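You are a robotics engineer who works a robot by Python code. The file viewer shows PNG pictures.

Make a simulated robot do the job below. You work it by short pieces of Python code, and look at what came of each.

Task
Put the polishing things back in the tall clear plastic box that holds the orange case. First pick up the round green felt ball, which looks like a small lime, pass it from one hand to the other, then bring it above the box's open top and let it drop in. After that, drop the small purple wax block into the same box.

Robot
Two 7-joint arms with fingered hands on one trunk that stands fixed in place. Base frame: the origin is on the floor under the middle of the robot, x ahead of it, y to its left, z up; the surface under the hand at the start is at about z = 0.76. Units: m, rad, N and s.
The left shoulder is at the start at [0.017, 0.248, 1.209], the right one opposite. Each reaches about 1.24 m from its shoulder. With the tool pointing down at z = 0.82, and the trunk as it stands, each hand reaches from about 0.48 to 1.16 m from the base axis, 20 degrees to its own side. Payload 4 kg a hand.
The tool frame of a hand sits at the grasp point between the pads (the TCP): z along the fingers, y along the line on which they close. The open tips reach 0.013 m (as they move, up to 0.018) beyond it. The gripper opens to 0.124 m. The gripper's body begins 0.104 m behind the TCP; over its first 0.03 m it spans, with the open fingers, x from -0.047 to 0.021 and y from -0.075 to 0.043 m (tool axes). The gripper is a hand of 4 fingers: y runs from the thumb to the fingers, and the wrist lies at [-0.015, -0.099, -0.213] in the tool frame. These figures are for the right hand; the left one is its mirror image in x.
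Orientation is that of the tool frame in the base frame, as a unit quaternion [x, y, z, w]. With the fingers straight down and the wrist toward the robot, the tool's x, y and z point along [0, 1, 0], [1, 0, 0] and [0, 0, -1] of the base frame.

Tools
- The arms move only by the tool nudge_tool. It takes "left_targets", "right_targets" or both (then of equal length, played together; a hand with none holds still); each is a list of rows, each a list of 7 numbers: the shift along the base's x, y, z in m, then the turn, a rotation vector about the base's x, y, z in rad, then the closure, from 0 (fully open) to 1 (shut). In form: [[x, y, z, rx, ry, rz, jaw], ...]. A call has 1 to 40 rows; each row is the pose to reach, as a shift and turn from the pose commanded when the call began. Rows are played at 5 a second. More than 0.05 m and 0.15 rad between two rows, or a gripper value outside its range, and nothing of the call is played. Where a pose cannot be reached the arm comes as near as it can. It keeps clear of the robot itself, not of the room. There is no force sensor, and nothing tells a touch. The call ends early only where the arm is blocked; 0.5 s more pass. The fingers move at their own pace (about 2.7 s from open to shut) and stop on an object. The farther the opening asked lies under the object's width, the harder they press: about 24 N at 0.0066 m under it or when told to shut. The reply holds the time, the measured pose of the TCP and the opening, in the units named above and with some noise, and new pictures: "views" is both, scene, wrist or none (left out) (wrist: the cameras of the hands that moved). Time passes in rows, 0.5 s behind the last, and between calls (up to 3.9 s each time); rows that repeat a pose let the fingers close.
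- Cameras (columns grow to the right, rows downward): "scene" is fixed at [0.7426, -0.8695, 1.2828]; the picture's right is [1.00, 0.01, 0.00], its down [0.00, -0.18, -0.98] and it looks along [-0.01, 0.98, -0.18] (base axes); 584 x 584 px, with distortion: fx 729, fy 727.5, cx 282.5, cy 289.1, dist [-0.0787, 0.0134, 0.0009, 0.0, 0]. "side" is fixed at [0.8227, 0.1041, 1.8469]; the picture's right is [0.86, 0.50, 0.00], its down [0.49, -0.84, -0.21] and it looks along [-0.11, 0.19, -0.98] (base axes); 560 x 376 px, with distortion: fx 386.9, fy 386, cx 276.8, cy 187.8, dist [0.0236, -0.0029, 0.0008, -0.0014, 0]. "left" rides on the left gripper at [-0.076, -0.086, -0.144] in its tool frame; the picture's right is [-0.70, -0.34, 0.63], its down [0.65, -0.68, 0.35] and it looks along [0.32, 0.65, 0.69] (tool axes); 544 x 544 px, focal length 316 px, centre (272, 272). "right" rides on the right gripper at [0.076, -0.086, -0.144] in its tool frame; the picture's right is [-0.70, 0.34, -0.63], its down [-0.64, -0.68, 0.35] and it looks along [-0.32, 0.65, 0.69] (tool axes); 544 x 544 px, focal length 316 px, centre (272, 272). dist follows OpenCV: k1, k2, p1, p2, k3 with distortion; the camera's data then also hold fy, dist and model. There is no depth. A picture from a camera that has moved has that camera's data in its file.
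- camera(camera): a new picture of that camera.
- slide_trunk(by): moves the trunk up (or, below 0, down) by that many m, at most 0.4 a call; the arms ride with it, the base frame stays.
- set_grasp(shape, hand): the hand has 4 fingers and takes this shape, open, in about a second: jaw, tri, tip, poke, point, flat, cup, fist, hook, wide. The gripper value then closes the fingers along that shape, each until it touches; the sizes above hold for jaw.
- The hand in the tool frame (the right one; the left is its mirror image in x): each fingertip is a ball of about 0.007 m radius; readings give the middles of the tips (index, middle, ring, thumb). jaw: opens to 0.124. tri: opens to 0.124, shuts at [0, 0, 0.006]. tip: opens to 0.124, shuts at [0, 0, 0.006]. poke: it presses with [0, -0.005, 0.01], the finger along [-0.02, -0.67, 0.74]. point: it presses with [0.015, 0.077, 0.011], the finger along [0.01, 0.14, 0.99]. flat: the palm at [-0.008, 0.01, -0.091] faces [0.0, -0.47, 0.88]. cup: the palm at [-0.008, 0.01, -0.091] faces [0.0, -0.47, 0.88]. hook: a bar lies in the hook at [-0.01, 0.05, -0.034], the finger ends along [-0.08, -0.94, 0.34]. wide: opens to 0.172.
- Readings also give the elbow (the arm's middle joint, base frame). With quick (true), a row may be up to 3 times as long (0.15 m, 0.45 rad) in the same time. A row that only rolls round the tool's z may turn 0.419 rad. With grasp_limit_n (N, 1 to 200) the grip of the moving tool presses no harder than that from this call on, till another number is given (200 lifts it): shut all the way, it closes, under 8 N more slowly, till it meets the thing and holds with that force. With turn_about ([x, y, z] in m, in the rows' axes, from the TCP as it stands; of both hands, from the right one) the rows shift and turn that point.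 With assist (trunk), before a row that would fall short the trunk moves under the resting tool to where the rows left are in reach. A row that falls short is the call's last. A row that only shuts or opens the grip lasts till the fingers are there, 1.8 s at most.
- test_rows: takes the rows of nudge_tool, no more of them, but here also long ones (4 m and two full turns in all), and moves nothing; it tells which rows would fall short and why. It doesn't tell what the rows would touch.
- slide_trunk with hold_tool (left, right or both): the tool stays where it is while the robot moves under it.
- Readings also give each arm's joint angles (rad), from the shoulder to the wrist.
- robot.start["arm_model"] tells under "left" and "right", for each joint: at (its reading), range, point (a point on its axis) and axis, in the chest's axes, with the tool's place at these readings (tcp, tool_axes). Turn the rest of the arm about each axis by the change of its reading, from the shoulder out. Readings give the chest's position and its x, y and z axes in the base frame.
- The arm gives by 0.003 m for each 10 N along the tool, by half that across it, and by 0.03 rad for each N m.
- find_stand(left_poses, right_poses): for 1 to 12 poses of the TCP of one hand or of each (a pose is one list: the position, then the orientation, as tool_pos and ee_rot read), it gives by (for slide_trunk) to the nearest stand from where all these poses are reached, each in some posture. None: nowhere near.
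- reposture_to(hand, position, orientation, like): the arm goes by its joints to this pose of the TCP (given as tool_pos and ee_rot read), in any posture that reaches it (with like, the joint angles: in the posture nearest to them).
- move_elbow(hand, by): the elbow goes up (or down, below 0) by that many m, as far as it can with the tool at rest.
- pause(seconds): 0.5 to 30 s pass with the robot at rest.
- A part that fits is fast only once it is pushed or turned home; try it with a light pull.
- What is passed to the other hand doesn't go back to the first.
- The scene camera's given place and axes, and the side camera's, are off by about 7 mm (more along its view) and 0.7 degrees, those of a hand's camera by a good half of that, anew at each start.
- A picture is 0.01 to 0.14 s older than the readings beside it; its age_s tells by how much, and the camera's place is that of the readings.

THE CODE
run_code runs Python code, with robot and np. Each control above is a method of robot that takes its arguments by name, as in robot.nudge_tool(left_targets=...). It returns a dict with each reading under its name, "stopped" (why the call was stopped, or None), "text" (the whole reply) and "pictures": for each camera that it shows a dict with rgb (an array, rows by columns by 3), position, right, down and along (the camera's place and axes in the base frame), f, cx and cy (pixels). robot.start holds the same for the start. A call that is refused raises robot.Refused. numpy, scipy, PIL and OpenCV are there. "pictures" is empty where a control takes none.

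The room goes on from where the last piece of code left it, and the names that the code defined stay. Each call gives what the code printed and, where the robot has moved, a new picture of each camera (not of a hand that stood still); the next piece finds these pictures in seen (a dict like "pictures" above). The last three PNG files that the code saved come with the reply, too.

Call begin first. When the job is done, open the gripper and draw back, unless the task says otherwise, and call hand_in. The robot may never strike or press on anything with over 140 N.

Request:
begin()

```text
The code runs in /workdir/runs/start0.
time_s: 0.0
left_tool_pos: [0.5531, 0.4775, 1.1218]
left_ee_rot: [0.707, 0.708, -0.001, -0.001]
left_grip_width: 0.1234
left_shape: jaw
left_fingertips: [[-0.0083, 0.0693, 0.0061], [0.0086, 0.0695, 0.0058], [0.0257, 0.0707, -0.0003], [0.0001, -0.0695, 0.0014]]
left_joint angles: [0.574, 1.349, -0.127, 2.218, 1.251, -1.522, 0.658]
left_elbow: [0.1054, 0.7553, 1.1294]
right_tool_pos: [0.7189, -0.069, 1.1786]
right_ee_rot: [0.706, 0.708, 0.0, 0.0]
right_grip_width: 0.1237
right_shape: jaw
right_fingertips: [[0.0078, 0.0692, 0.0048], [-0.0083, 0.0692, 0.0056], [-0.026, 0.0695, 0.0005], [0.001, -0.0683, 0.0005]]
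right_joint angles: [1.587, 0.59, -1.175, 1.888, -2.087, 1.719, -1.993]
right_elbow: [0.4683, -0.5081, 1.2181]
trunk travel left (down, up): [-0.366, 0.112]
chest position: [-0.0193, 0.0026, 1.2082]
chest axes: [[0.9994, 0.0003, -0.0352], [-0.0004, 1.0, -0.0021], [0.0352, 0.0021, 0.9994]]
at 0 s; pictures: scene, right, left, side
```

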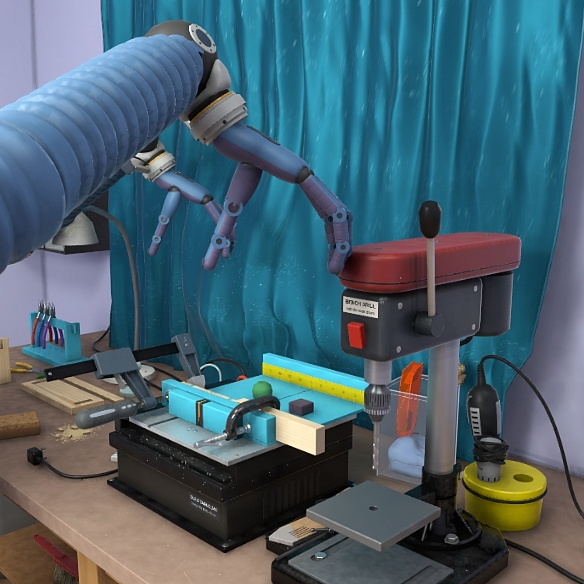

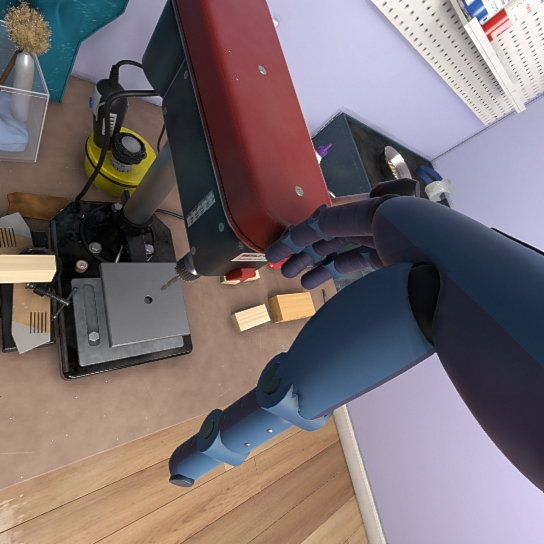

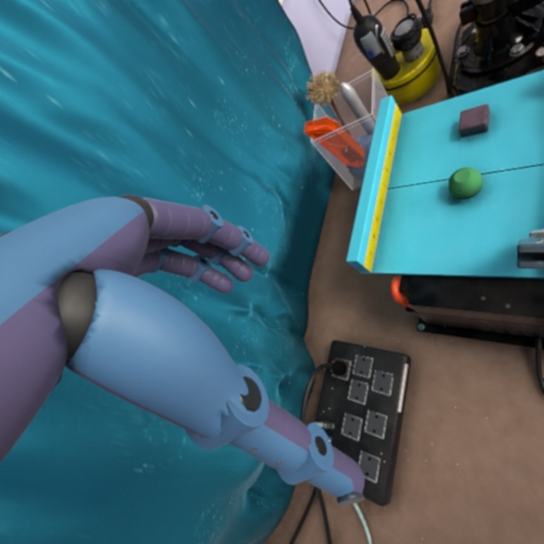

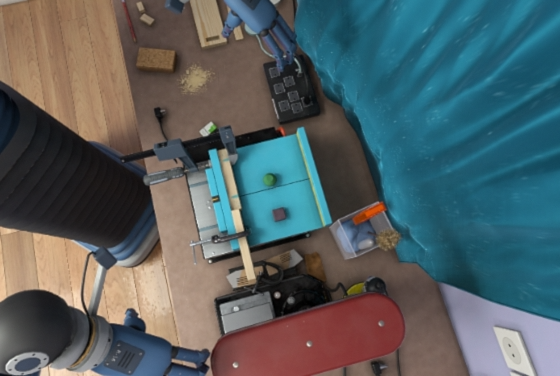

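```python
import cv2, json
from PIL import Image
S=robot.start
print(S.keys())
for k,p in S['pictures'].items():
    print(k,{a:(b if a!='rgb' else b.shape) for a,b in p.items()})
print(S['arm_model'])
def crop(p,x0,y0,x1,y1,s,name,grid=0):
    im=Image.fromarray(np.asarray(p['rgb']).astype(np.uint8)[y0:y1,x0:x1]).resize((int((x1-x0)*s),int((y1-y0)*s)),Image.BICUBIC)
    im.save(name)
P0=S['pictures']
crop(P0['scene'],200,320,520,560,3,'a.png')
crop(P0['side'],180,100,420,300,4,'b.png')
crop(P0['left'],280,0,544,290,3.5,'c.png')
```

```text
dict_keys(['stopped', 'text', 'time_s', 'left_tool_pos', 'left_ee_rot', 'left_grip_width', 'left_shape', 'left_fingertips', 'left_joint angles', 'left_elbow', 'right_tool_pos', 'right_ee_rot', 'right_grip_width', 'right_shape', 'right_fingertips', 'right_joint angles', 'right_elbow', 'trunk travel left (down, up)', 'chest position', 'chest axes', 'pictures', 'arm_model'])
scene {'position': array([ 0.7426, -0.8695,  1.2828]), 'right': array([1.    , 0.0069, 0.    ]), 'down': array([ 0.0013, -0.1802, -0.9836]), 'along': array([-0.0068,  0.9836, -0.1802]), 'f': 729.0, 'cx': 282.5, 'cy': 289.1, 'fy': 727.5, 'dist': array([-0.0787,  0.0134,  0.0009,  0.    ,  0.    ]), 'model': 'radial', 'age_s': 0.074, 'rgb': (584, 584, 3)}
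right {'position': array([0.6326, 0.0074, 1.3223]), 'right': array([ 0.3383, -0.6958,  0.6335]), 'down': array([-0.6811, -0.6456, -0.3454]), 'along': array([ 0.6493, -0.3146, -0.6924]), 'f': 316.1, 'cx': 272.0, 'cy': 272.0, 'age_s': 0.07, 'rgb': (544, 544, 3)}
left {'position': array([0.4679, 0.4008, 1.2665]), 'right': array([-0.3376, -0.6962, -0.6335]), 'down': array([-0.6819,  0.6449, -0.3453]), 'along': array([ 0.6489,  0.3154, -0.6924]), 'f': 316.1, 'cx': 272.0, 'cy': 272.0, 'age_s': 0.086, 'rgb': (544, 544, 3)}
side {'position': array([0.8227, 0.1041, 1.8469]), 'right': array([0.8641, 0.5033, 0.    ]), 'down': array([ 0.4917, -0.844 , -0.2143]), 'along': array([-0.1078,  0.1851, -0.9768]), 'f': 386.9, 'cx': 276.8, 'cy': 187.8, 'fy': 386.0, 'dist': array([ 0.0236, -0.0029,  0.0008, -0.0014,  0.    ]), 'model': 'radial', 'age_s': 0.067, 'rgb': (376, 560, 3)}
{'left': {'at': [0.57491, 1.34914, -0.12828, 2.21762, 1.2521, -1.5214, 0.65729], 'range': [[-1.15192, 2.96706], [-0.40143, 2.56563], [-2.56563, 2.56563], [0.03491, 2.51327], [-2.86234, 2.86234], [-2.00713, 2.00713], [-3.00197, 3.00197]], 'point': [[0.0354, 0.1602, 0.0023], [0.0353, 0.2455, 0.0024], [0.0541, 0.3977, -0.0259], [0.1307, 0.7519, -0.0762], [0.253, 0.6859, -0.0013], [0.4634, 0.4864, 0.1486], [0.4982, 0.4865, 0.1059]], 'axis': [[0.0001, -1.0, -0.0021], [0.8372, -0.0011, 0.5469], [-0.1202, -0.9759, 0.182], [0.4221, -0.2161, -0.8804], [-0.6447, 0.6112, -0.4592], [-0.473, -0.7908, -0.3885], [-0.6317, -0.003, 0.7752]], 'slides': [False, False, False, False, False, False, False], 'tcp': [0.5705, 0.4721, -0.0608], 'tool_axes': [[-0.0008, 1.0, 0.0032], [0.9993, 0.0007, 0.0379], [0.0379, 0.0032, -0.9993]]}, 'right': {'at': [1.58703, 0.5901, -1.17461, 1.8881, -2.08811, 1.71845, -1.99317], 'range': [[-1.15192, 2.96706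], [-0.40143, 2.56563], [-2.56563, 2.56563], [0.03491, 2.51327], [-2.86234, 2.86234], [-2.00713, 2.00713], [-3.00197, 3.00197]], 'point': [[0.0354, -0.1653, 0.0016], [0.0354, -0.2506, 0.0014], [0.165, -0.3374, 0.0038], [0.4859, -0.512, 0.024], [0.5544, -0.3841, 0.0864], [0.6265, -0.09, 0.2082], [0.6612, -0.0899, 0.1655]], 'axis': [[0.0001, -1.0, -0.0021], [0.0201, 0.0021, -0.9998], [0.8308, -0.5564, 0.0155], [-0.2332, -0.3227, 0.9173], [0.2209, 0.9011, 0.3731], [-0.7077, 0.4113, -0.5744], [0.6313, 0.003, -0.7756]], 'slides': [False, False, False, False, False, False, False], 'tcp': [0.7335, -0.0743, -0.0012], 'tool_axes': [[-0.0008, 1.0, 0.0033], [0.9993, 0.0006, 0.0374], [0.0374, 0.0033, -0.9993]]}}
at 0 s; pictures: a.png, b.png, c.png
```

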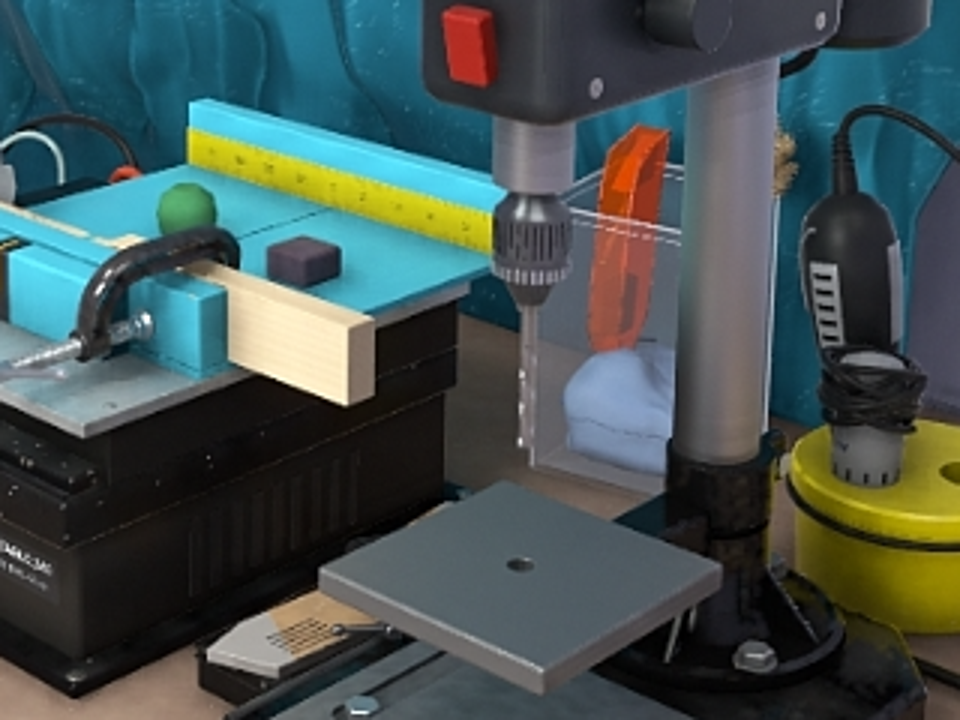

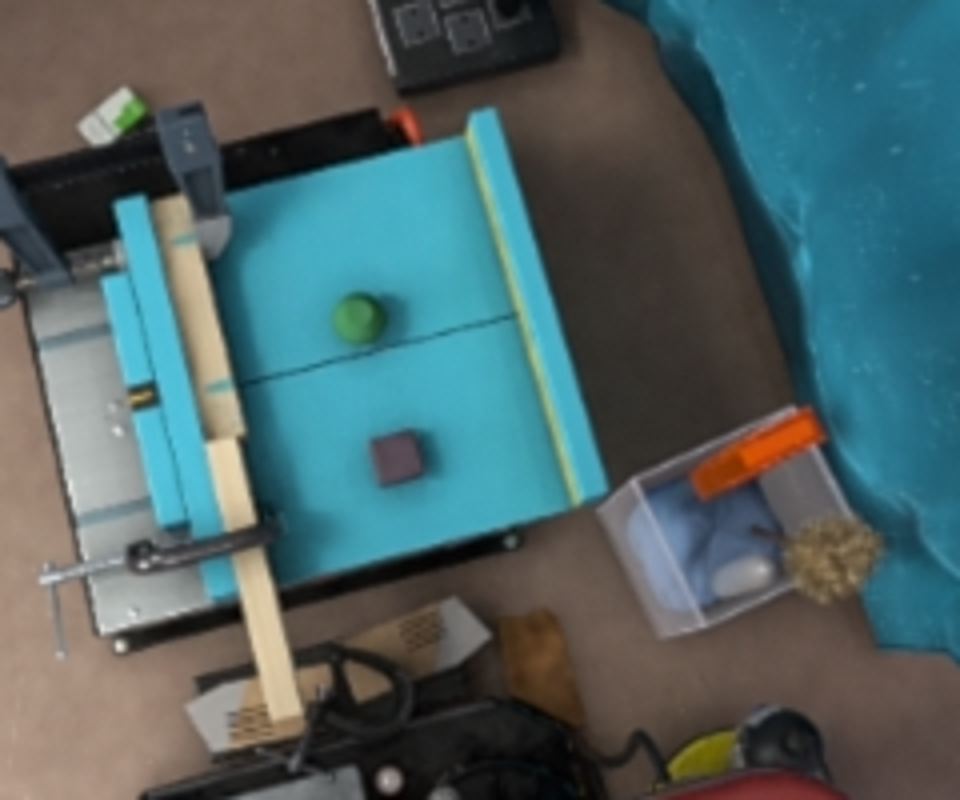

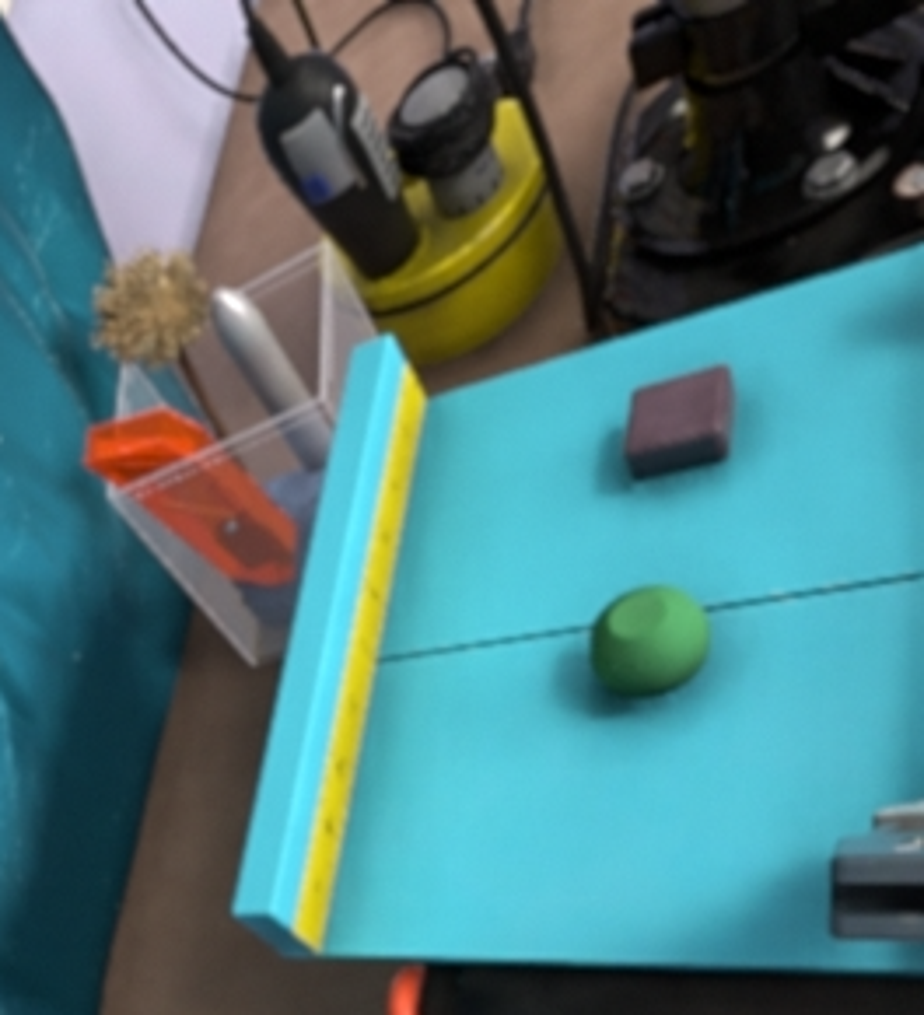

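```python
from scipy.spatial.transform import Rotation as Rot
np.set_printoptions(precision=4,suppress=True,linewidth=160)
def Kd(p):
    K=np.array([[p['f'],0,p['cx']],[0,p.get('fy',p['f']),p['cy']],[0,0,1.]])
    return K,np.asarray(p.get('dist',np.zeros(5)),float)
def Rc(p): return np.array([p['right'],p['down'],p['along']],float)
def ray(p,u,v):
    K,d=Kd(p)
    x=cv2.undistortPoints(np.array([[[u,v]]],float),K,d)[0,0]
    r=Rc(p).T@np.array([x[0],x[1],1.]); return np.asarray(p['position'],float),r/np.linalg.norm(r)
def proj(p,X):
    K,d=Kd(p); X=np.atleast_2d(np.asarray(X,float))
    Y=(X-np.asarray(p['position']))@Rc(p).T
    return cv2.projectPoints(Y,np.zeros(3),np.zeros(3),K,d)[0][:,0]
def tri(obs,v=True):
    A=np.zeros((3,3));b=np.zeros(3)
    for p,u,w in obs:
        o,r=ray(p,u,w);M=np.eye(3)-np.outer(r,r);A+=M;b+=M@o
    X=np.linalg.solve(A,b)
    if v: print(X,[ (proj(p,X)[0]-[u,w]).round(1) for p,u,w in obs])
    return X
def onz(p,u,v,z):
    o,r=ray(p,u,v);return o+r*(z-o[2])/r[2]
sc=lambda x,y:(P0['scene'],200+x/3-.33,320+y/3-.33)
sd=lambda x,y:(P0['side'],180+x/4-.375,100+y/4-.375)
lf=lambda x,y:(P0['left'],280+x/3.5-.36,y/3.5-.36)
print('ball');tri([sc(187,210),sd(360,318),lf(650,640)])
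print('block');tri([sc(303,260),sd(398,457),lf(680,420)])
print('block top');tri([sc(303,247),sd(398,458),lf(680,407)])
print('fence end L top');tri([sc(200,101),sd(483,112),lf(255,910)])
print('fence end R top');tri([sd(597,492),lf(373,340)])
print('box corners')
tri([sd(797,407),lf(110,490)])
tri([sd(635,480),lf(325,400)])
tri([sd(703,628),lf(325,243)])
tri([sd(600,512),sc(532,465)])
print('orange top');tri([sc(650,135),sd(808,430),lf(110,447)])
print('brush');tri([sd(833,557),lf(150,307),sc(775,163)])
print('silver');tri([sd(765,570),lf(230,300)])
print('wood end');tri([sc(362,318),sd(288,720)])
print('clamp');tri([sc(215,235),sd(265,535)])
```

```text
ball
[0.698  0.2925 0.9028] [array([-1.5, -2.1]), array([2. , 1.5]), array([3.1, 2.4])]
block
[0.7622 0.2281 0.8979] [array([-0.9, -2.9]), array([1.8, 1.8]), array([3.3, 3.2])]
block top
[0.7623 0.2271 0.9046] [array([-0.9, -2.4]), array([1.6, 1.5]), array([3. , 2.6])]
fence end L top
[0.701  0.4444 0.9245] [array([-1.3, -2.3]), array([2.6, 1.2]), array([4.2, 2.3])]
fence end R top
[0.8719 0.2673 0.9394] [array([ 0.8, -0.5]), array([ 1.7, -0.8])]
box corners
[0.9519 0.3764 0.9258] [array([ 0.8, -0.7]), array([ 1.4, -0.6])]
[0.8892 0.2889 0.9207] [array([ 0.9, -0.7]), array([ 1.9, -0.8])]
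[0.966  0.2332 0.9224] [array([ 1.7, -1.1]), array([ 3. , -1.5])]
[0.8924 0.287  0.7497] [array([0.9, 0.6]), array([-1.7, -0. ])]
orange top
[0.9677 0.3639 0.9265] [array([-0.8, -2.5]), array([1.6, 1.1]), array([2.6, 2.1])]
brush
[1.0211 0.3024 0.9286] [array([4.1, 2.8]), array([3.4, 2.4]), array([-4.4, -2.8])]
silver
[0.9796 0.2786 0.931 ] [array([ 1. , -0.7]), array([ 1.7, -0.9])]
wood end
[0.7838 0.0609 0.9253] [array([-2.5, -0.2]), array([1.2, 0.9])]
clamp
[0.717  0.1453 0.9355] [array([-1.6, -0.2]), array([0.9, 0.6])]
at 0 s; pictures: none, as the robot has not moved
```

```python
for uv in [(298,40),(315,80),(330,100),(352,120),(365,150),(380,200),(400,260),(440,285)]:
    print('curtain foot',uv,onz(P0['side'],*uv,0.755))
print('drill screws'); 
tri([(P0['side'],235,364),(P0['right'],299,191)])
tri([(P0['side'],308,344),(P0['right'],263,70)])
print('bar clamp'); tri([sd(182,110),(P0['scene'],182,337)])
for uv in [(160,112),(205,105),(225,220),(215,255)]: print(onz(*sd(*uv),0.96))
for uv in [(150,200),(190,195),(243,435),(300,720),(465,135),(575,503),(230,600)]: print('top',uv,onz(*sd(*uv),0.925))
last=dict(S)
def pose(h,r=None):
    r=r or last
    return np.array(r[h+'_tool_pos'],float),Rot.from_quat(r[h+'_ee_rot'])
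DOWN=Rot.from_matrix(np.array([[0,1,0],[1,0,0],[0,0,-1.]]).T)
def yawR(deg): return Rot.from_euler('z',deg,degrees=True)*DOWN
cmd={h:pose(h) for h in('left','right')}
jaw={'left':0.,'right':0.}
def mkrows(h,wps,step=0.03,astep=0.1,n=None):
    p0,R0=cmd[h]; pa,Ra,ja=p0,R0,jaw[h]; rows=[]
    for wp in wps:
        pb=np.array(wp[0],float) if wp[0] is not None else pa
        Rb=wp[1] if len(wp)>1 and wp[1] is not None else Ra
        jb=wp[2] if len(wp)>2 and wp[2] is not None else ja
        dv=(Rb*Ra.inv()).as_rotvec()
        m=n or max(1,int(np.ceil(max(np.linalg.norm(pb-pa)/step,np.linalg.norm(dv)/astep))))
        for i in range(1,m+1):
            t=i/m; R=Rot.from_rotvec(dv*t)*Ra
            rows.append([*(pa+(pb-pa)*t-p0),*(R*R0.inv()).as_rotvec(),ja+(jb-ja)*t])
        pa,Ra,ja=pb,Rb,jb
    return [[float(x) for x in r] for r in rows],(pa,Ra,ja)
def show(r,hs=('left','right')):
    print('t',r['time_s'],'stopped',r['stopped'])
    for h in hs:
        if h+'_tool_pos' in r:
            p,R=pose(h,r)
            print(h,p,'err',(p-cmd[h][0]).round(4),'rot err',(R*cmd[h][1].inv()).as_rotvec().round(3),'w',r[h+'_grip_width'],'elbow',r[h+'_elbow'],'\n  q',r[h+'_joint angles'],'\n  tips',r[h+'_fingertips'])
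def upd(r):
    last.update({k:v for k,v in r.items() if k not in('pictures',)})
def go(h,wps,step=0.03,astep=0.1,hold=0,**kw):
    rows,(p,R,j)=mkrows(h,wps,step,astep)
    rows+= [rows[-1]]*hold
    r=robot.nudge_tool(**{h+'_targets':rows},**kw)
    upd(r); cmd[h]=(p,R); jaw[h]=j
    show(r,(h,))
    if r['stopped'] or np.linalg.norm(pose(h)[0]-p)>0.006: print('!!!',r['text'])
    return r
def test(h,wps,step=0.05,astep=0.15):
    rows,_=mkrows(h,wps,step,astep)
    r=robot.test_rows(**{h+'_targets':rows}); print(len(rows),r['text']); return r
r=test('right',[([0.68,-0.04,1.21],),([0.66,0.2,1.15],yawR(30)),([0.698,0.2925,1.05],yawR(40)),([0.698,0.2925,0.905],)])
print(r.keys())
r=test('left',[([0.75,0.35,1.12],yawR(0)),([0.93,0.29,1.05],yawR(-10)),([0.93,0.29,0.95],)])
```

```text
curtain foot (298, 40) [0.5198 0.757  0.755 ]
curtain foot (315, 80) [0.6326 0.664  0.755 ]
curtain foot (330, 100) [0.7041 0.629  0.755 ]
curtain foot (352, 120) [0.7922 0.6053 0.755 ]
curtain foot (365, 150) [0.8695 0.541  0.755 ]
curtain foot (380, 200) [0.9759 0.429  0.755 ]
curtain foot (400, 260) [1.1003 0.3056 0.755 ]
curtain foot (440, 285) [1.2237 0.3003 0.755 ]
drill screws
[ 0.8369 -0.046   1.1912] [array([ 1.4, -2. ]), array([3.5, 2.9])]
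[0.9207 0.0363 1.1916] [array([ 0.6, -1.7]), array([2.6, 2.2])]
bar clamp
[0.5554 0.334  0.9811] [array([3. , 1.7]), array([-4.5, -1.2])]
[0.5295 0.3319 0.96  ]
[0.5507 0.3495 0.96  ]
[0.5993 0.2933 0.96  ]
[0.6056 0.2717 0.96  ]
top (150, 200) [0.5434 0.2883 0.925 ]
top (190, 195) [0.5632 0.3037 0.925 ]
top (243, 435) [0.6707 0.1907 0.925 ]
top (300, 720) [0.7864 0.0646 0.925 ]
top (465, 135) [0.6917 0.4244 0.925 ]
top (575, 503) [0.8634 0.2553 0.925 ]
top (230, 600) [0.7155 0.1028 0.925 ]
13 every row is in reach
right fingertips at the last pose, as now bent (base frame): [[0.744, 0.341, 0.9], [0.755, 0.328, 0.9], [0.767, 0.316, 0.905], [0.644, 0.247, 0.904]]
dict_keys(['stopped', 'text', 'every row is in reach', 'right fingertips at the last pose, as now bent (base frame)', 'pictures'])
13 every row is in reach
left fingertips at the last pose, as now bent (base frame): [[0.996, 0.268, 0.947], [0.999, 0.285, 0.947], [1.003, 0.302, 0.952], [0.861, 0.3, 0.951]]
at 0 s; pictures: scene, side
```

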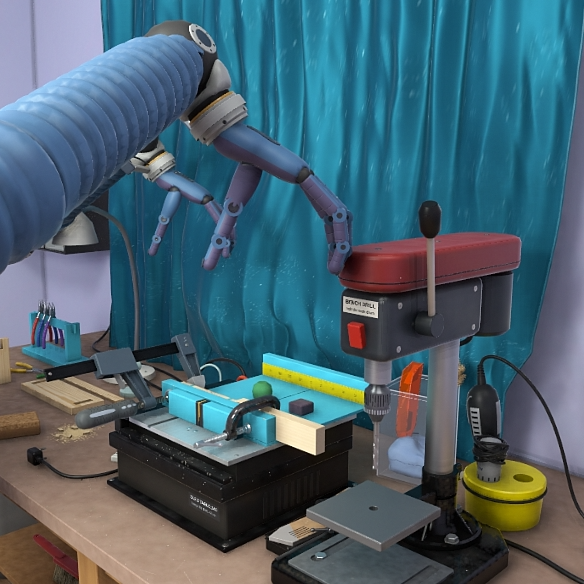

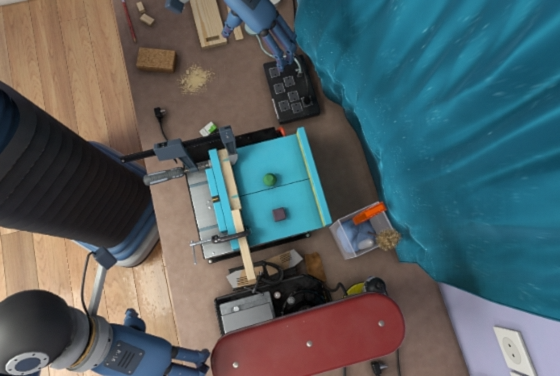

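```python
r=go('right',[([0.65,-0.069,1.18],),([0.62,0.12,1.15],yawR(20))])
r=robot.set_grasp(shape='tri',hand='right');upd(r);print(r['text'])
for j in (0.4,0.55,0.7,0.8):
    r=go('right',[(None,None,j)],hold=2)
```

```text
t 3.3 stopped None
right [0.6153 0.1189 1.1491] err [-0.0047 -0.0011 -0.0009] rot err [-0.002  0.001 -0.008] w 0.1237 elbow [0.5143, -0.3927, 1.2356] 
  q [1.628, 0.351, -1.278, 1.96, -2.047, 1.623, -1.955] 
  tips [[0.0078, 0.0692, 0.0048], [-0.0083, 0.0692, 0.0056], [-0.026, 0.0695, 0.0005], [0.001, -0.0683, 0.0005]]
time_s: 4.2
left_tool_pos: [0.5521, 0.4781, 1.1221]
left_ee_rot: [0.707, 0.708, 0.0, 0.0]
left_grip_width: 0.1237
left_shape: jaw
left_fingertips: [[-0.0083, 0.0693, 0.0061], [0.0086, 0.0695, 0.0058], [0.0257, 0.0707, -0.0003], [0.0001, -0.0695, 0.0014]]
left_joint angles: [0.578, 1.344, -0.131, 2.215, 1.25, -1.525, 0.656]
left_elbow: [0.1078, 0.7524, 1.1264]
right_tool_pos: [0.6155, 0.1186, 1.1491]
right_ee_rot: [0.577, 0.817, -0.002, -0.001]
right_grip_width: 0.1238
right_shape: tri
right_fingertips: [[0.0094, 0.0689, 0.0053], [-0.0083, 0.0692, 0.0056], [-0.025, -0.0099, -0.0617], [0.001, -0.0683, 0.0005]]
right_joint angles: [1.628, 0.351, -1.278, 1.958, -2.047, 1.623, -1.957]
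right_elbow: [0.5143, -0.3927, 1.2356]
trunk travel left (down, up): [-0.366, 0.112]
chest position: [-0.0204, 0.0027, 1.2084]
chest axes: [[0.9994, 0.0001, -0.0334], [-0.0001, 1.0, -0.0021], [0.0334, 0.0022, 0.9994]]
t 6.9 stopped None
right [0.6168 0.1194 1.1486] err [-0.0032 -0.0006 -0.0014] rot err [-0.002  0.004 -0.008] w 0.0742 elbow [0.5178, -0.3929, 1.2348] 
  q [1.628, 0.349, -1.278, 1.955, -2.047, 1.621, -1.957] 
  tips [[0.0094, 0.0437, 0.0056], [-0.0083, 0.044, 0.0043], [-0.0246, -0.0094, -0.0665], [0.0001, -0.046, 0.0047]]
t 8.3 stopped None
right [0.6166 0.1195 1.1488] err [-0.0034 -0.0005 -0.0012] rot err [-0.002  0.004 -0.008] w 0.0554 elbow [0.5178, -0.3929, 1.2348] 
  q [1.628, 0.349, -1.278, 1.955, -2.047, 1.621, -1.957] 
  tips [[0.0085, 0.0354, 0.0048], [-0.0099, 0.0356, 0.0052], [-0.0246, -0.0094, -0.0665], [-0.0004, -0.0356, 0.0063]]
t 9.7 stopped None
right [0.6167 0.1195 1.1487] err [-0.0033 -0.0005 -0.0013] rot err [-0.002  0.004 -0.008] w 0.0381 elbow [0.5178, -0.3929, 1.2348] 
  q [1.628, 0.349, -1.278, 1.955, -2.047, 1.621, -1.957] 
  tips [[0.0089, 0.0262, 0.0045], [-0.0086, 0.0261, 0.0049], [-0.0246, -0.0094, -0.0665], [0.0004, -0.026, 0.0067]]
t 10.9 stopped None
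right [0.6167 0.1195 1.1487] err [-0.0033 -0.0005 -0.0013] rot err [-0.002  0.004 -0.008] w 0.0248 elbow [0.5178, -0.3929, 1.2348] 
  q [1.628, 0.349, -1.278, 1.955, -2.047, 1.621, -1.957] 
  tips [[0.0095, 0.0191, 0.0045], [-0.0086, 0.0188, 0.0055], [-0.0246, -0.0094, -0.0665], [0.0004, -0.0194, 0.0071]]
at 11 s; pictures: scene, right, side
```

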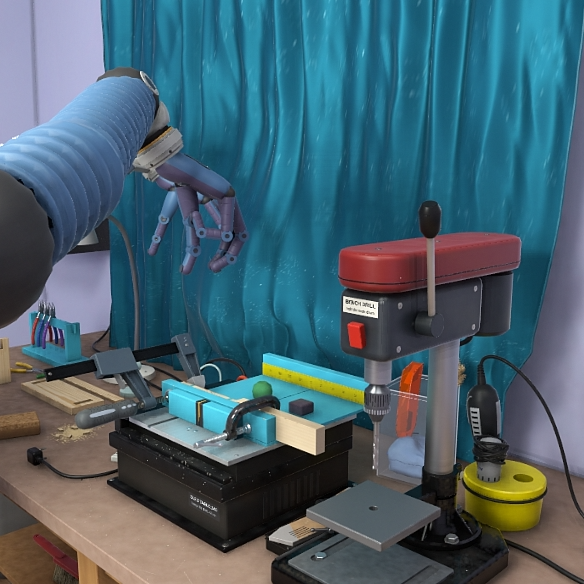

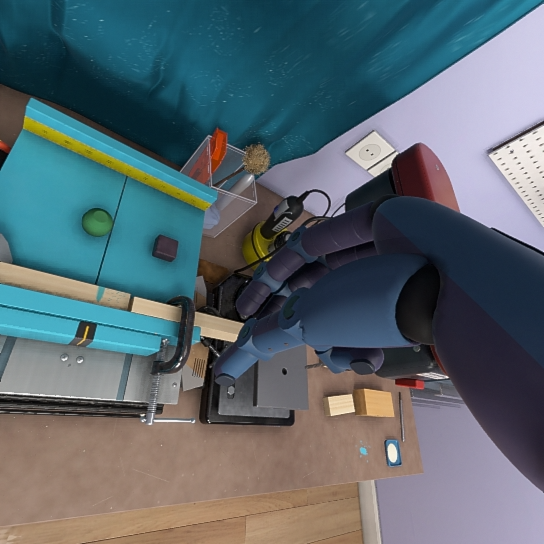

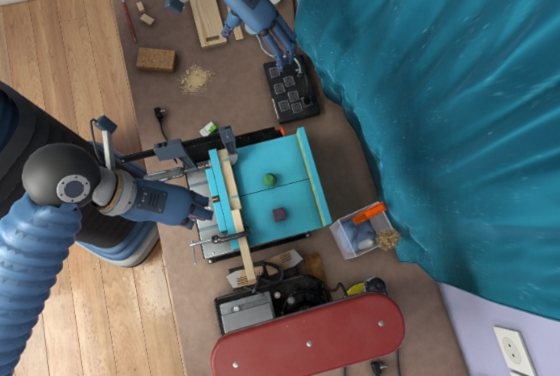

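```python
PR=[seen['right']]
r=go('right',[([0.68,0.20,1.06],yawR(35),0.4)],hold=2); PR.append(robot.camera(camera='right')['pictures']['right'])
r=go('right',[([0.74,0.24,1.02],yawR(40),0.4)],hold=2); PR.append(robot.camera(camera='right')['pictures']['right'])
r=go('right',[([0.70,0.2925,0.99],yawR(40),0.4)],hold=2); PR.append(robot.camera(camera='right')['pictures']['right'])
for i in (1,2,3): crop(PR[i],0,0,544,544,1.7,f'r{i}.png')
```

```text
t 12.6 stopped None
right [0.6772 0.1987 1.0612] err [-0.0028 -0.0013  0.0012] rot err [ 0.  0. -0.] w 0.0727 elbow [0.5307, -0.341, 1.1784] 
  q [1.518, 0.246, -1.351, 1.754, -2.114, 1.361, -2.26] 
  tips [[0.0091, 0.0449, 0.0054], [-0.0085, 0.0435, 0.0053], [-0.0246, -0.0094, -0.0665], [-0.0003, -0.0436, 0.0049]]
t 14.5 stopped None
right [0.7375 0.2393 1.0205] err [-0.0025 -0.0007  0.0005] rot err [-0.004 -0.    -0.003] w 0.0728 elbow [0.5328, -0.2962, 1.163] 
  q [1.489, 0.161, -1.381, 1.541, -2.093, 1.229, -2.442] 
  tips [[0.0091, 0.0449, 0.0054], [-0.0085, 0.0435, 0.0053], [-0.0246, -0.0094, -0.0665], [-0.0003, -0.0436, 0.0049]]
t 16.4 stopped None
right [0.6978 0.2901 0.9897] err [-0.0022 -0.0024 -0.0003] rot err [-0.004 -0.    -0.003] w 0.0728 elbow [0.5315, -0.2554, 1.1434] 
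  q [1.459, 0.082, -1.414, 1.55, -2.166, 1.239, -2.347] 
  tips [[0.0091, 0.0449, 0.0054], [-0.0085, 0.0435, 0.0053], [-0.0246, -0.0094, -0.0665], [-0.0003, -0.0436, 0.0049]]
at 16 s; pictures: scene, right, side, r1.png, r2.png, r3.png
```

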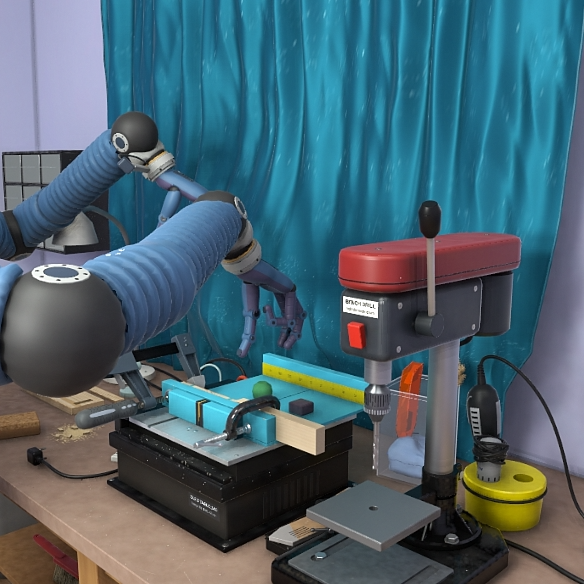

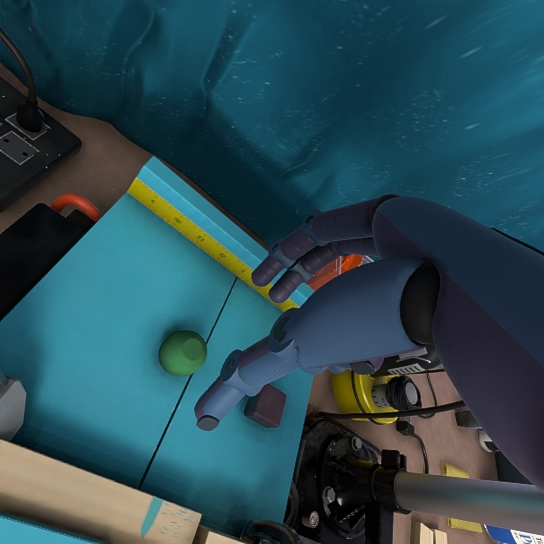

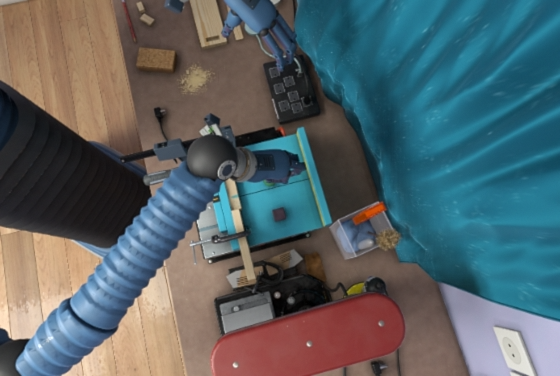

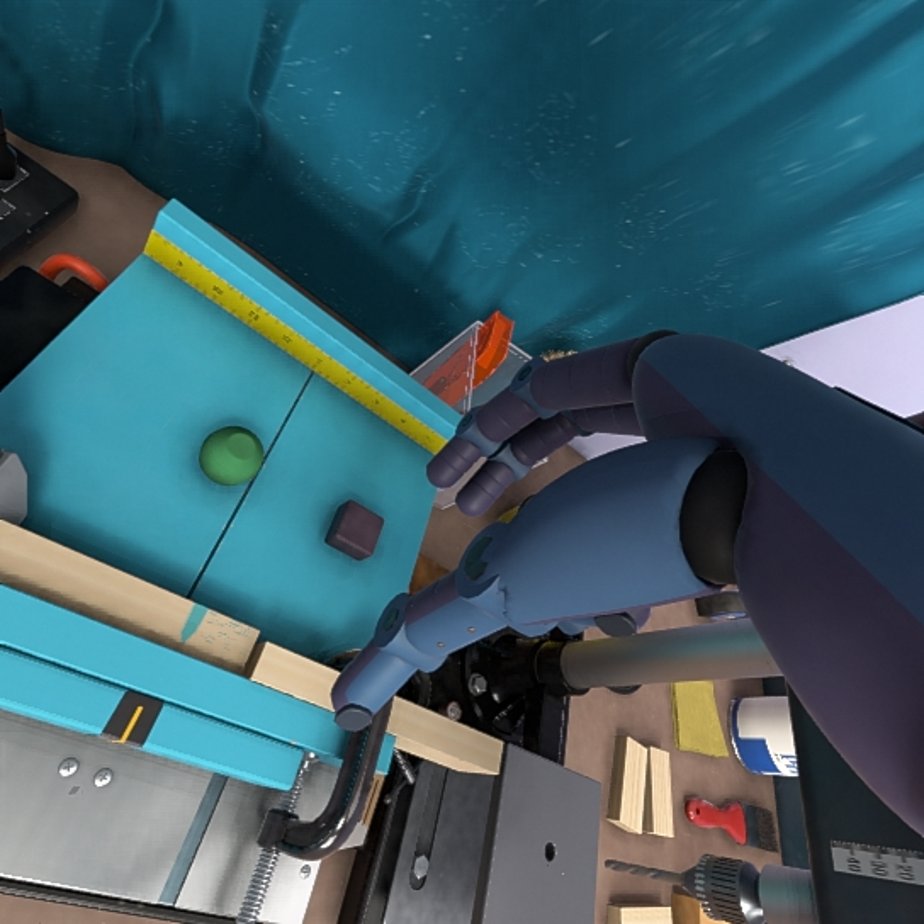

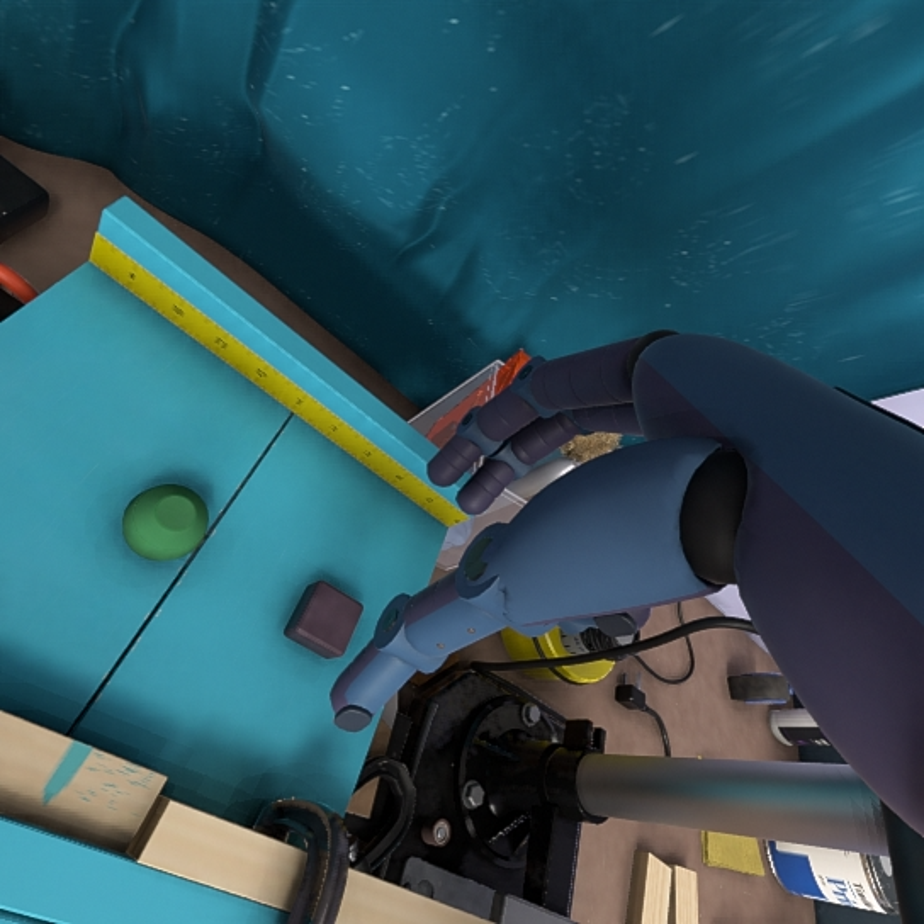

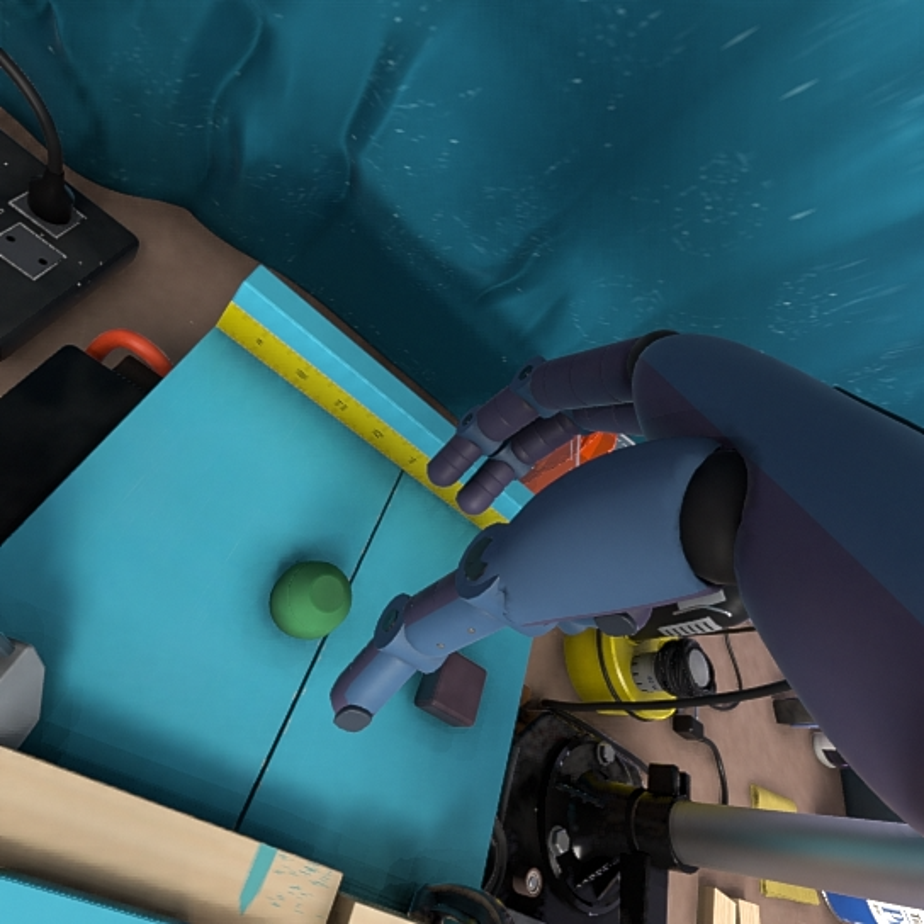

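```python
def ballmask(p):
    im=np.asarray(p['rgb']).astype(float)
    R,G,B=im[...,0],im[...,1],im[...,2]
    m=((G>B*1.22+2)&(G>R*1.25)&(G>25)).astype(np.uint8)
    return m
def ballfit(p,guess,rad=0.03):
    m=ballmask(p); uv=proj(p,guess)[0]; d=np.linalg.norm(np.array(guess)-p['position'])
    k=np.zeros_like(m); cv2.circle(k,(int(uv[0]),int(uv[1])),int(p['f']*rad/d*1.3),1,-1); m=m*k
    m=cv2.morphologyEx(m,cv2.MORPH_OPEN,np.ones((2,2),np.uint8),anchor=(0,0)) if False else m
    cs,_=cv2.findContours(m,cv2.RETR_EXTERNAL,cv2.CHAIN_APPROX_NONE)
    c=max(cs,key=cv2.contourArea)[:,0].astype(float)
    D=np.array([ray(p,*q)[1] for q in c])
    w=np.linalg.lstsq(D,np.ones(len(D)),rcond=None)[0]
    a=np.arccos(1/np.linalg.norm(w))+0.5/p['f']; w/=np.linalg.norm(w)
    return proj(p,p['position']+w)[0],a,c
g=[0.698,0.2925,0.903]
F=[ballfit(p,g) for p in PR]
X=tri([(p,*f[0]) for p,f in zip(PR,F)])
print([round(2*np.sin(f[1])*np.linalg.norm(X-p['position']),4) for p,f in zip(PR,F)])
fl=ballfit(P0['left'],g)
X=tri([(p,*f[0]) for p,f in zip(PR,F)]+[(P0['left'],*fl[0])])
q=lambda i,x,y:(PR[i],(x+.5)/1.7-.5,(y+.5)/1.7-.5)
print('kerf end back');tri([q(1,313,371),q(2,292,415),q(3,401,472)])
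print('kerf end front');tri([q(1,190,598),q(2,71,735),q(3,238,830)])
print('flat top');tri([q(1,238,443),q(2,176,510),q(3,328,592)])
print('ruler corner');tri([q(1,143,253),q(2,90,263),q(3,217,324)])
def overlay(p,pts,name,box=None,s=3,extra=None):
    x0,y0,x1,y1=box or (0,0,p['rgb'].shape[1],p['rgb'].shape[0])
    im=cv2.resize(np.ascontiguousarray(np.asarray(p['rgb'])[y0:y1,x0:x1]).astype(np.uint8),None,fx=s,fy=s,interpolation=cv2.INTER_CUBIC)
    for X,rad,col in pts:
        uv=proj(p,X)[0]; d=(np.array(X)-p['position'])@p['along']
        c=(int((uv[0]-x0+.5)*s),int((uv[1]-y0+.5)*s))
        cv2.circle(im,c,max(1,int(p['f']*rad/d*s)),col,1,cv2.LINE_AA); cv2.circle(im,c,2,col,-1)
    Image.fromarray(im).save(name)
def tipsW(h):
    p,R=pose(h); return [p+R.apply(t) for t in last[h+'_fingertips']]
overlay(PR[3],[(t,0.007,(255,255,0)) for t in tipsW('right')]+[(X,0.017,(255,0,0))],'a.png',(130,230,360,460),4)
overlay(seen['scene'],[(t,0.007,(255,255,0)) for t in tipsW('right')]+[(X,0.017,(255,0,0))],'b.png',(210,290,340,420),6)
```

```text
[0.6961 0.3006 0.9048] [array([-1.7, -0.3]), array([0.9, 1.2]), array([-0.5,  0.8]), array([ 1.8, -1.5])]
[np.float64(0.0334), np.float64(0.0335), np.float64(0.0335), np.float64(0.0335)]
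[0.6921 0.298  0.9157] [array([-1.4, -1.5]), array([1.6, 0.5]), array([-2. ,  1.3]), array([4.5, 1. ]), array([0.7, 2.1])]
kerf end back
[0.7778 0.3562 0.8909] [array([-0.1,  1.6]), array([-1.2, -0.2]), array([ 1.5, -1.7])]
kerf end front
[0.6484 0.2305 0.9049] [array([-1.9,  2.9]), array([-3.3, -1.9]), array([ 6., -3.])]
flat top
[0.6938 0.3017 0.9242] [array([1.7, 1.2]), array([-3.1,  0.4]), array([ 0.8, -2.1])]
ruler corner
[0.6939 0.4488 0.8864] [array([0.6, 1.1]), array([-0.5, -0.8]), array([-0.1, -0.6])]
at 16 s; pictures: a.png, b.png
```

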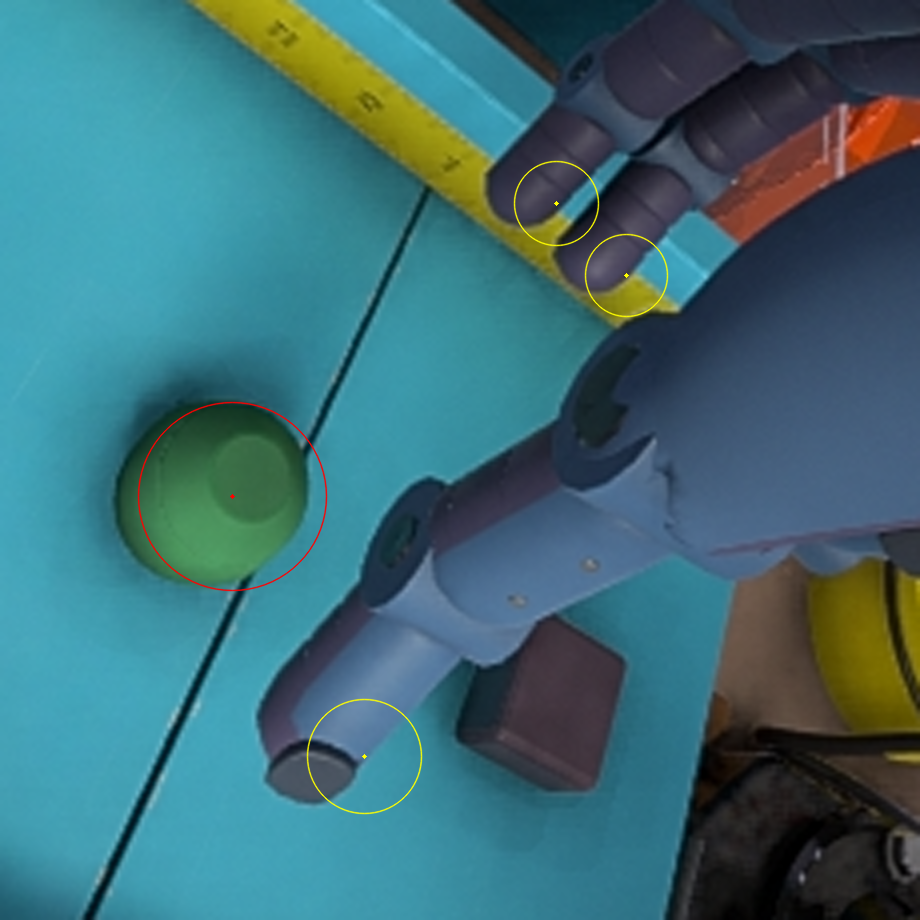

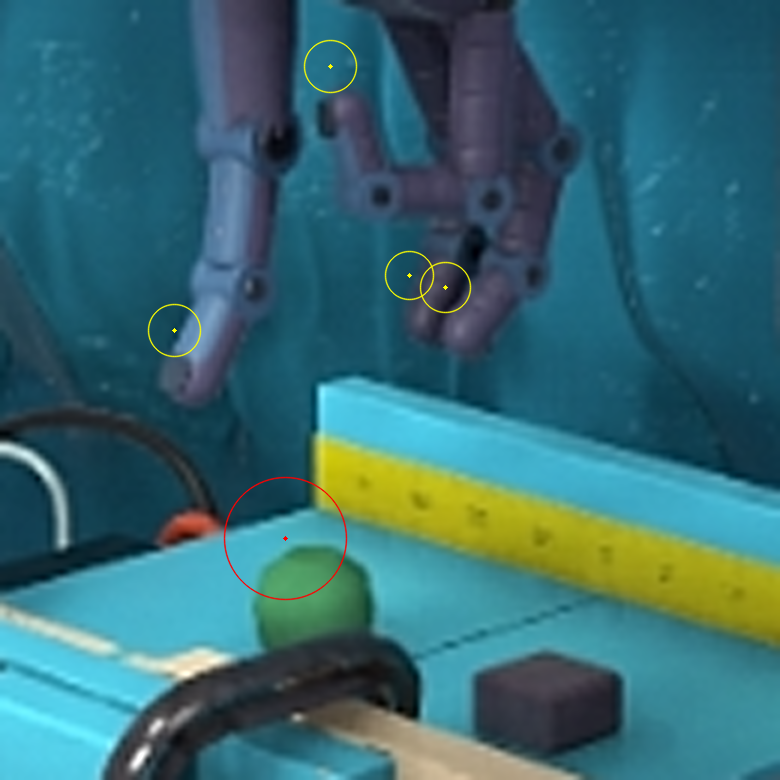

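```python
def tipsW(h,r=None):
    r=r or last
    p,R=pose(h,r); return [p+R.apply(t) for t in r[h+'_fingertips']]
T3=tipsW('right'); SC3=seen['scene']; SD3=seen['side']
TL0=tipsW('left',S); TR0=tipsW('right',S)
Y=(255,255,0)
overlay(P0['left'],[(t,0.007,Y) for t in TL0],'a.png',(170,230,400,520),3.3)
overlay(P0['scene'],[(t,0.007,Y) for t in TL0+TR0],'b.png',(135,210,365,290),5)
overlay(P0['right'],[(t,0.007,Y) for t in TR0],'c.png',(140,220,370,510),3.3)
```

```text
at 16 s; pictures: a.png, b.png, c.png
```

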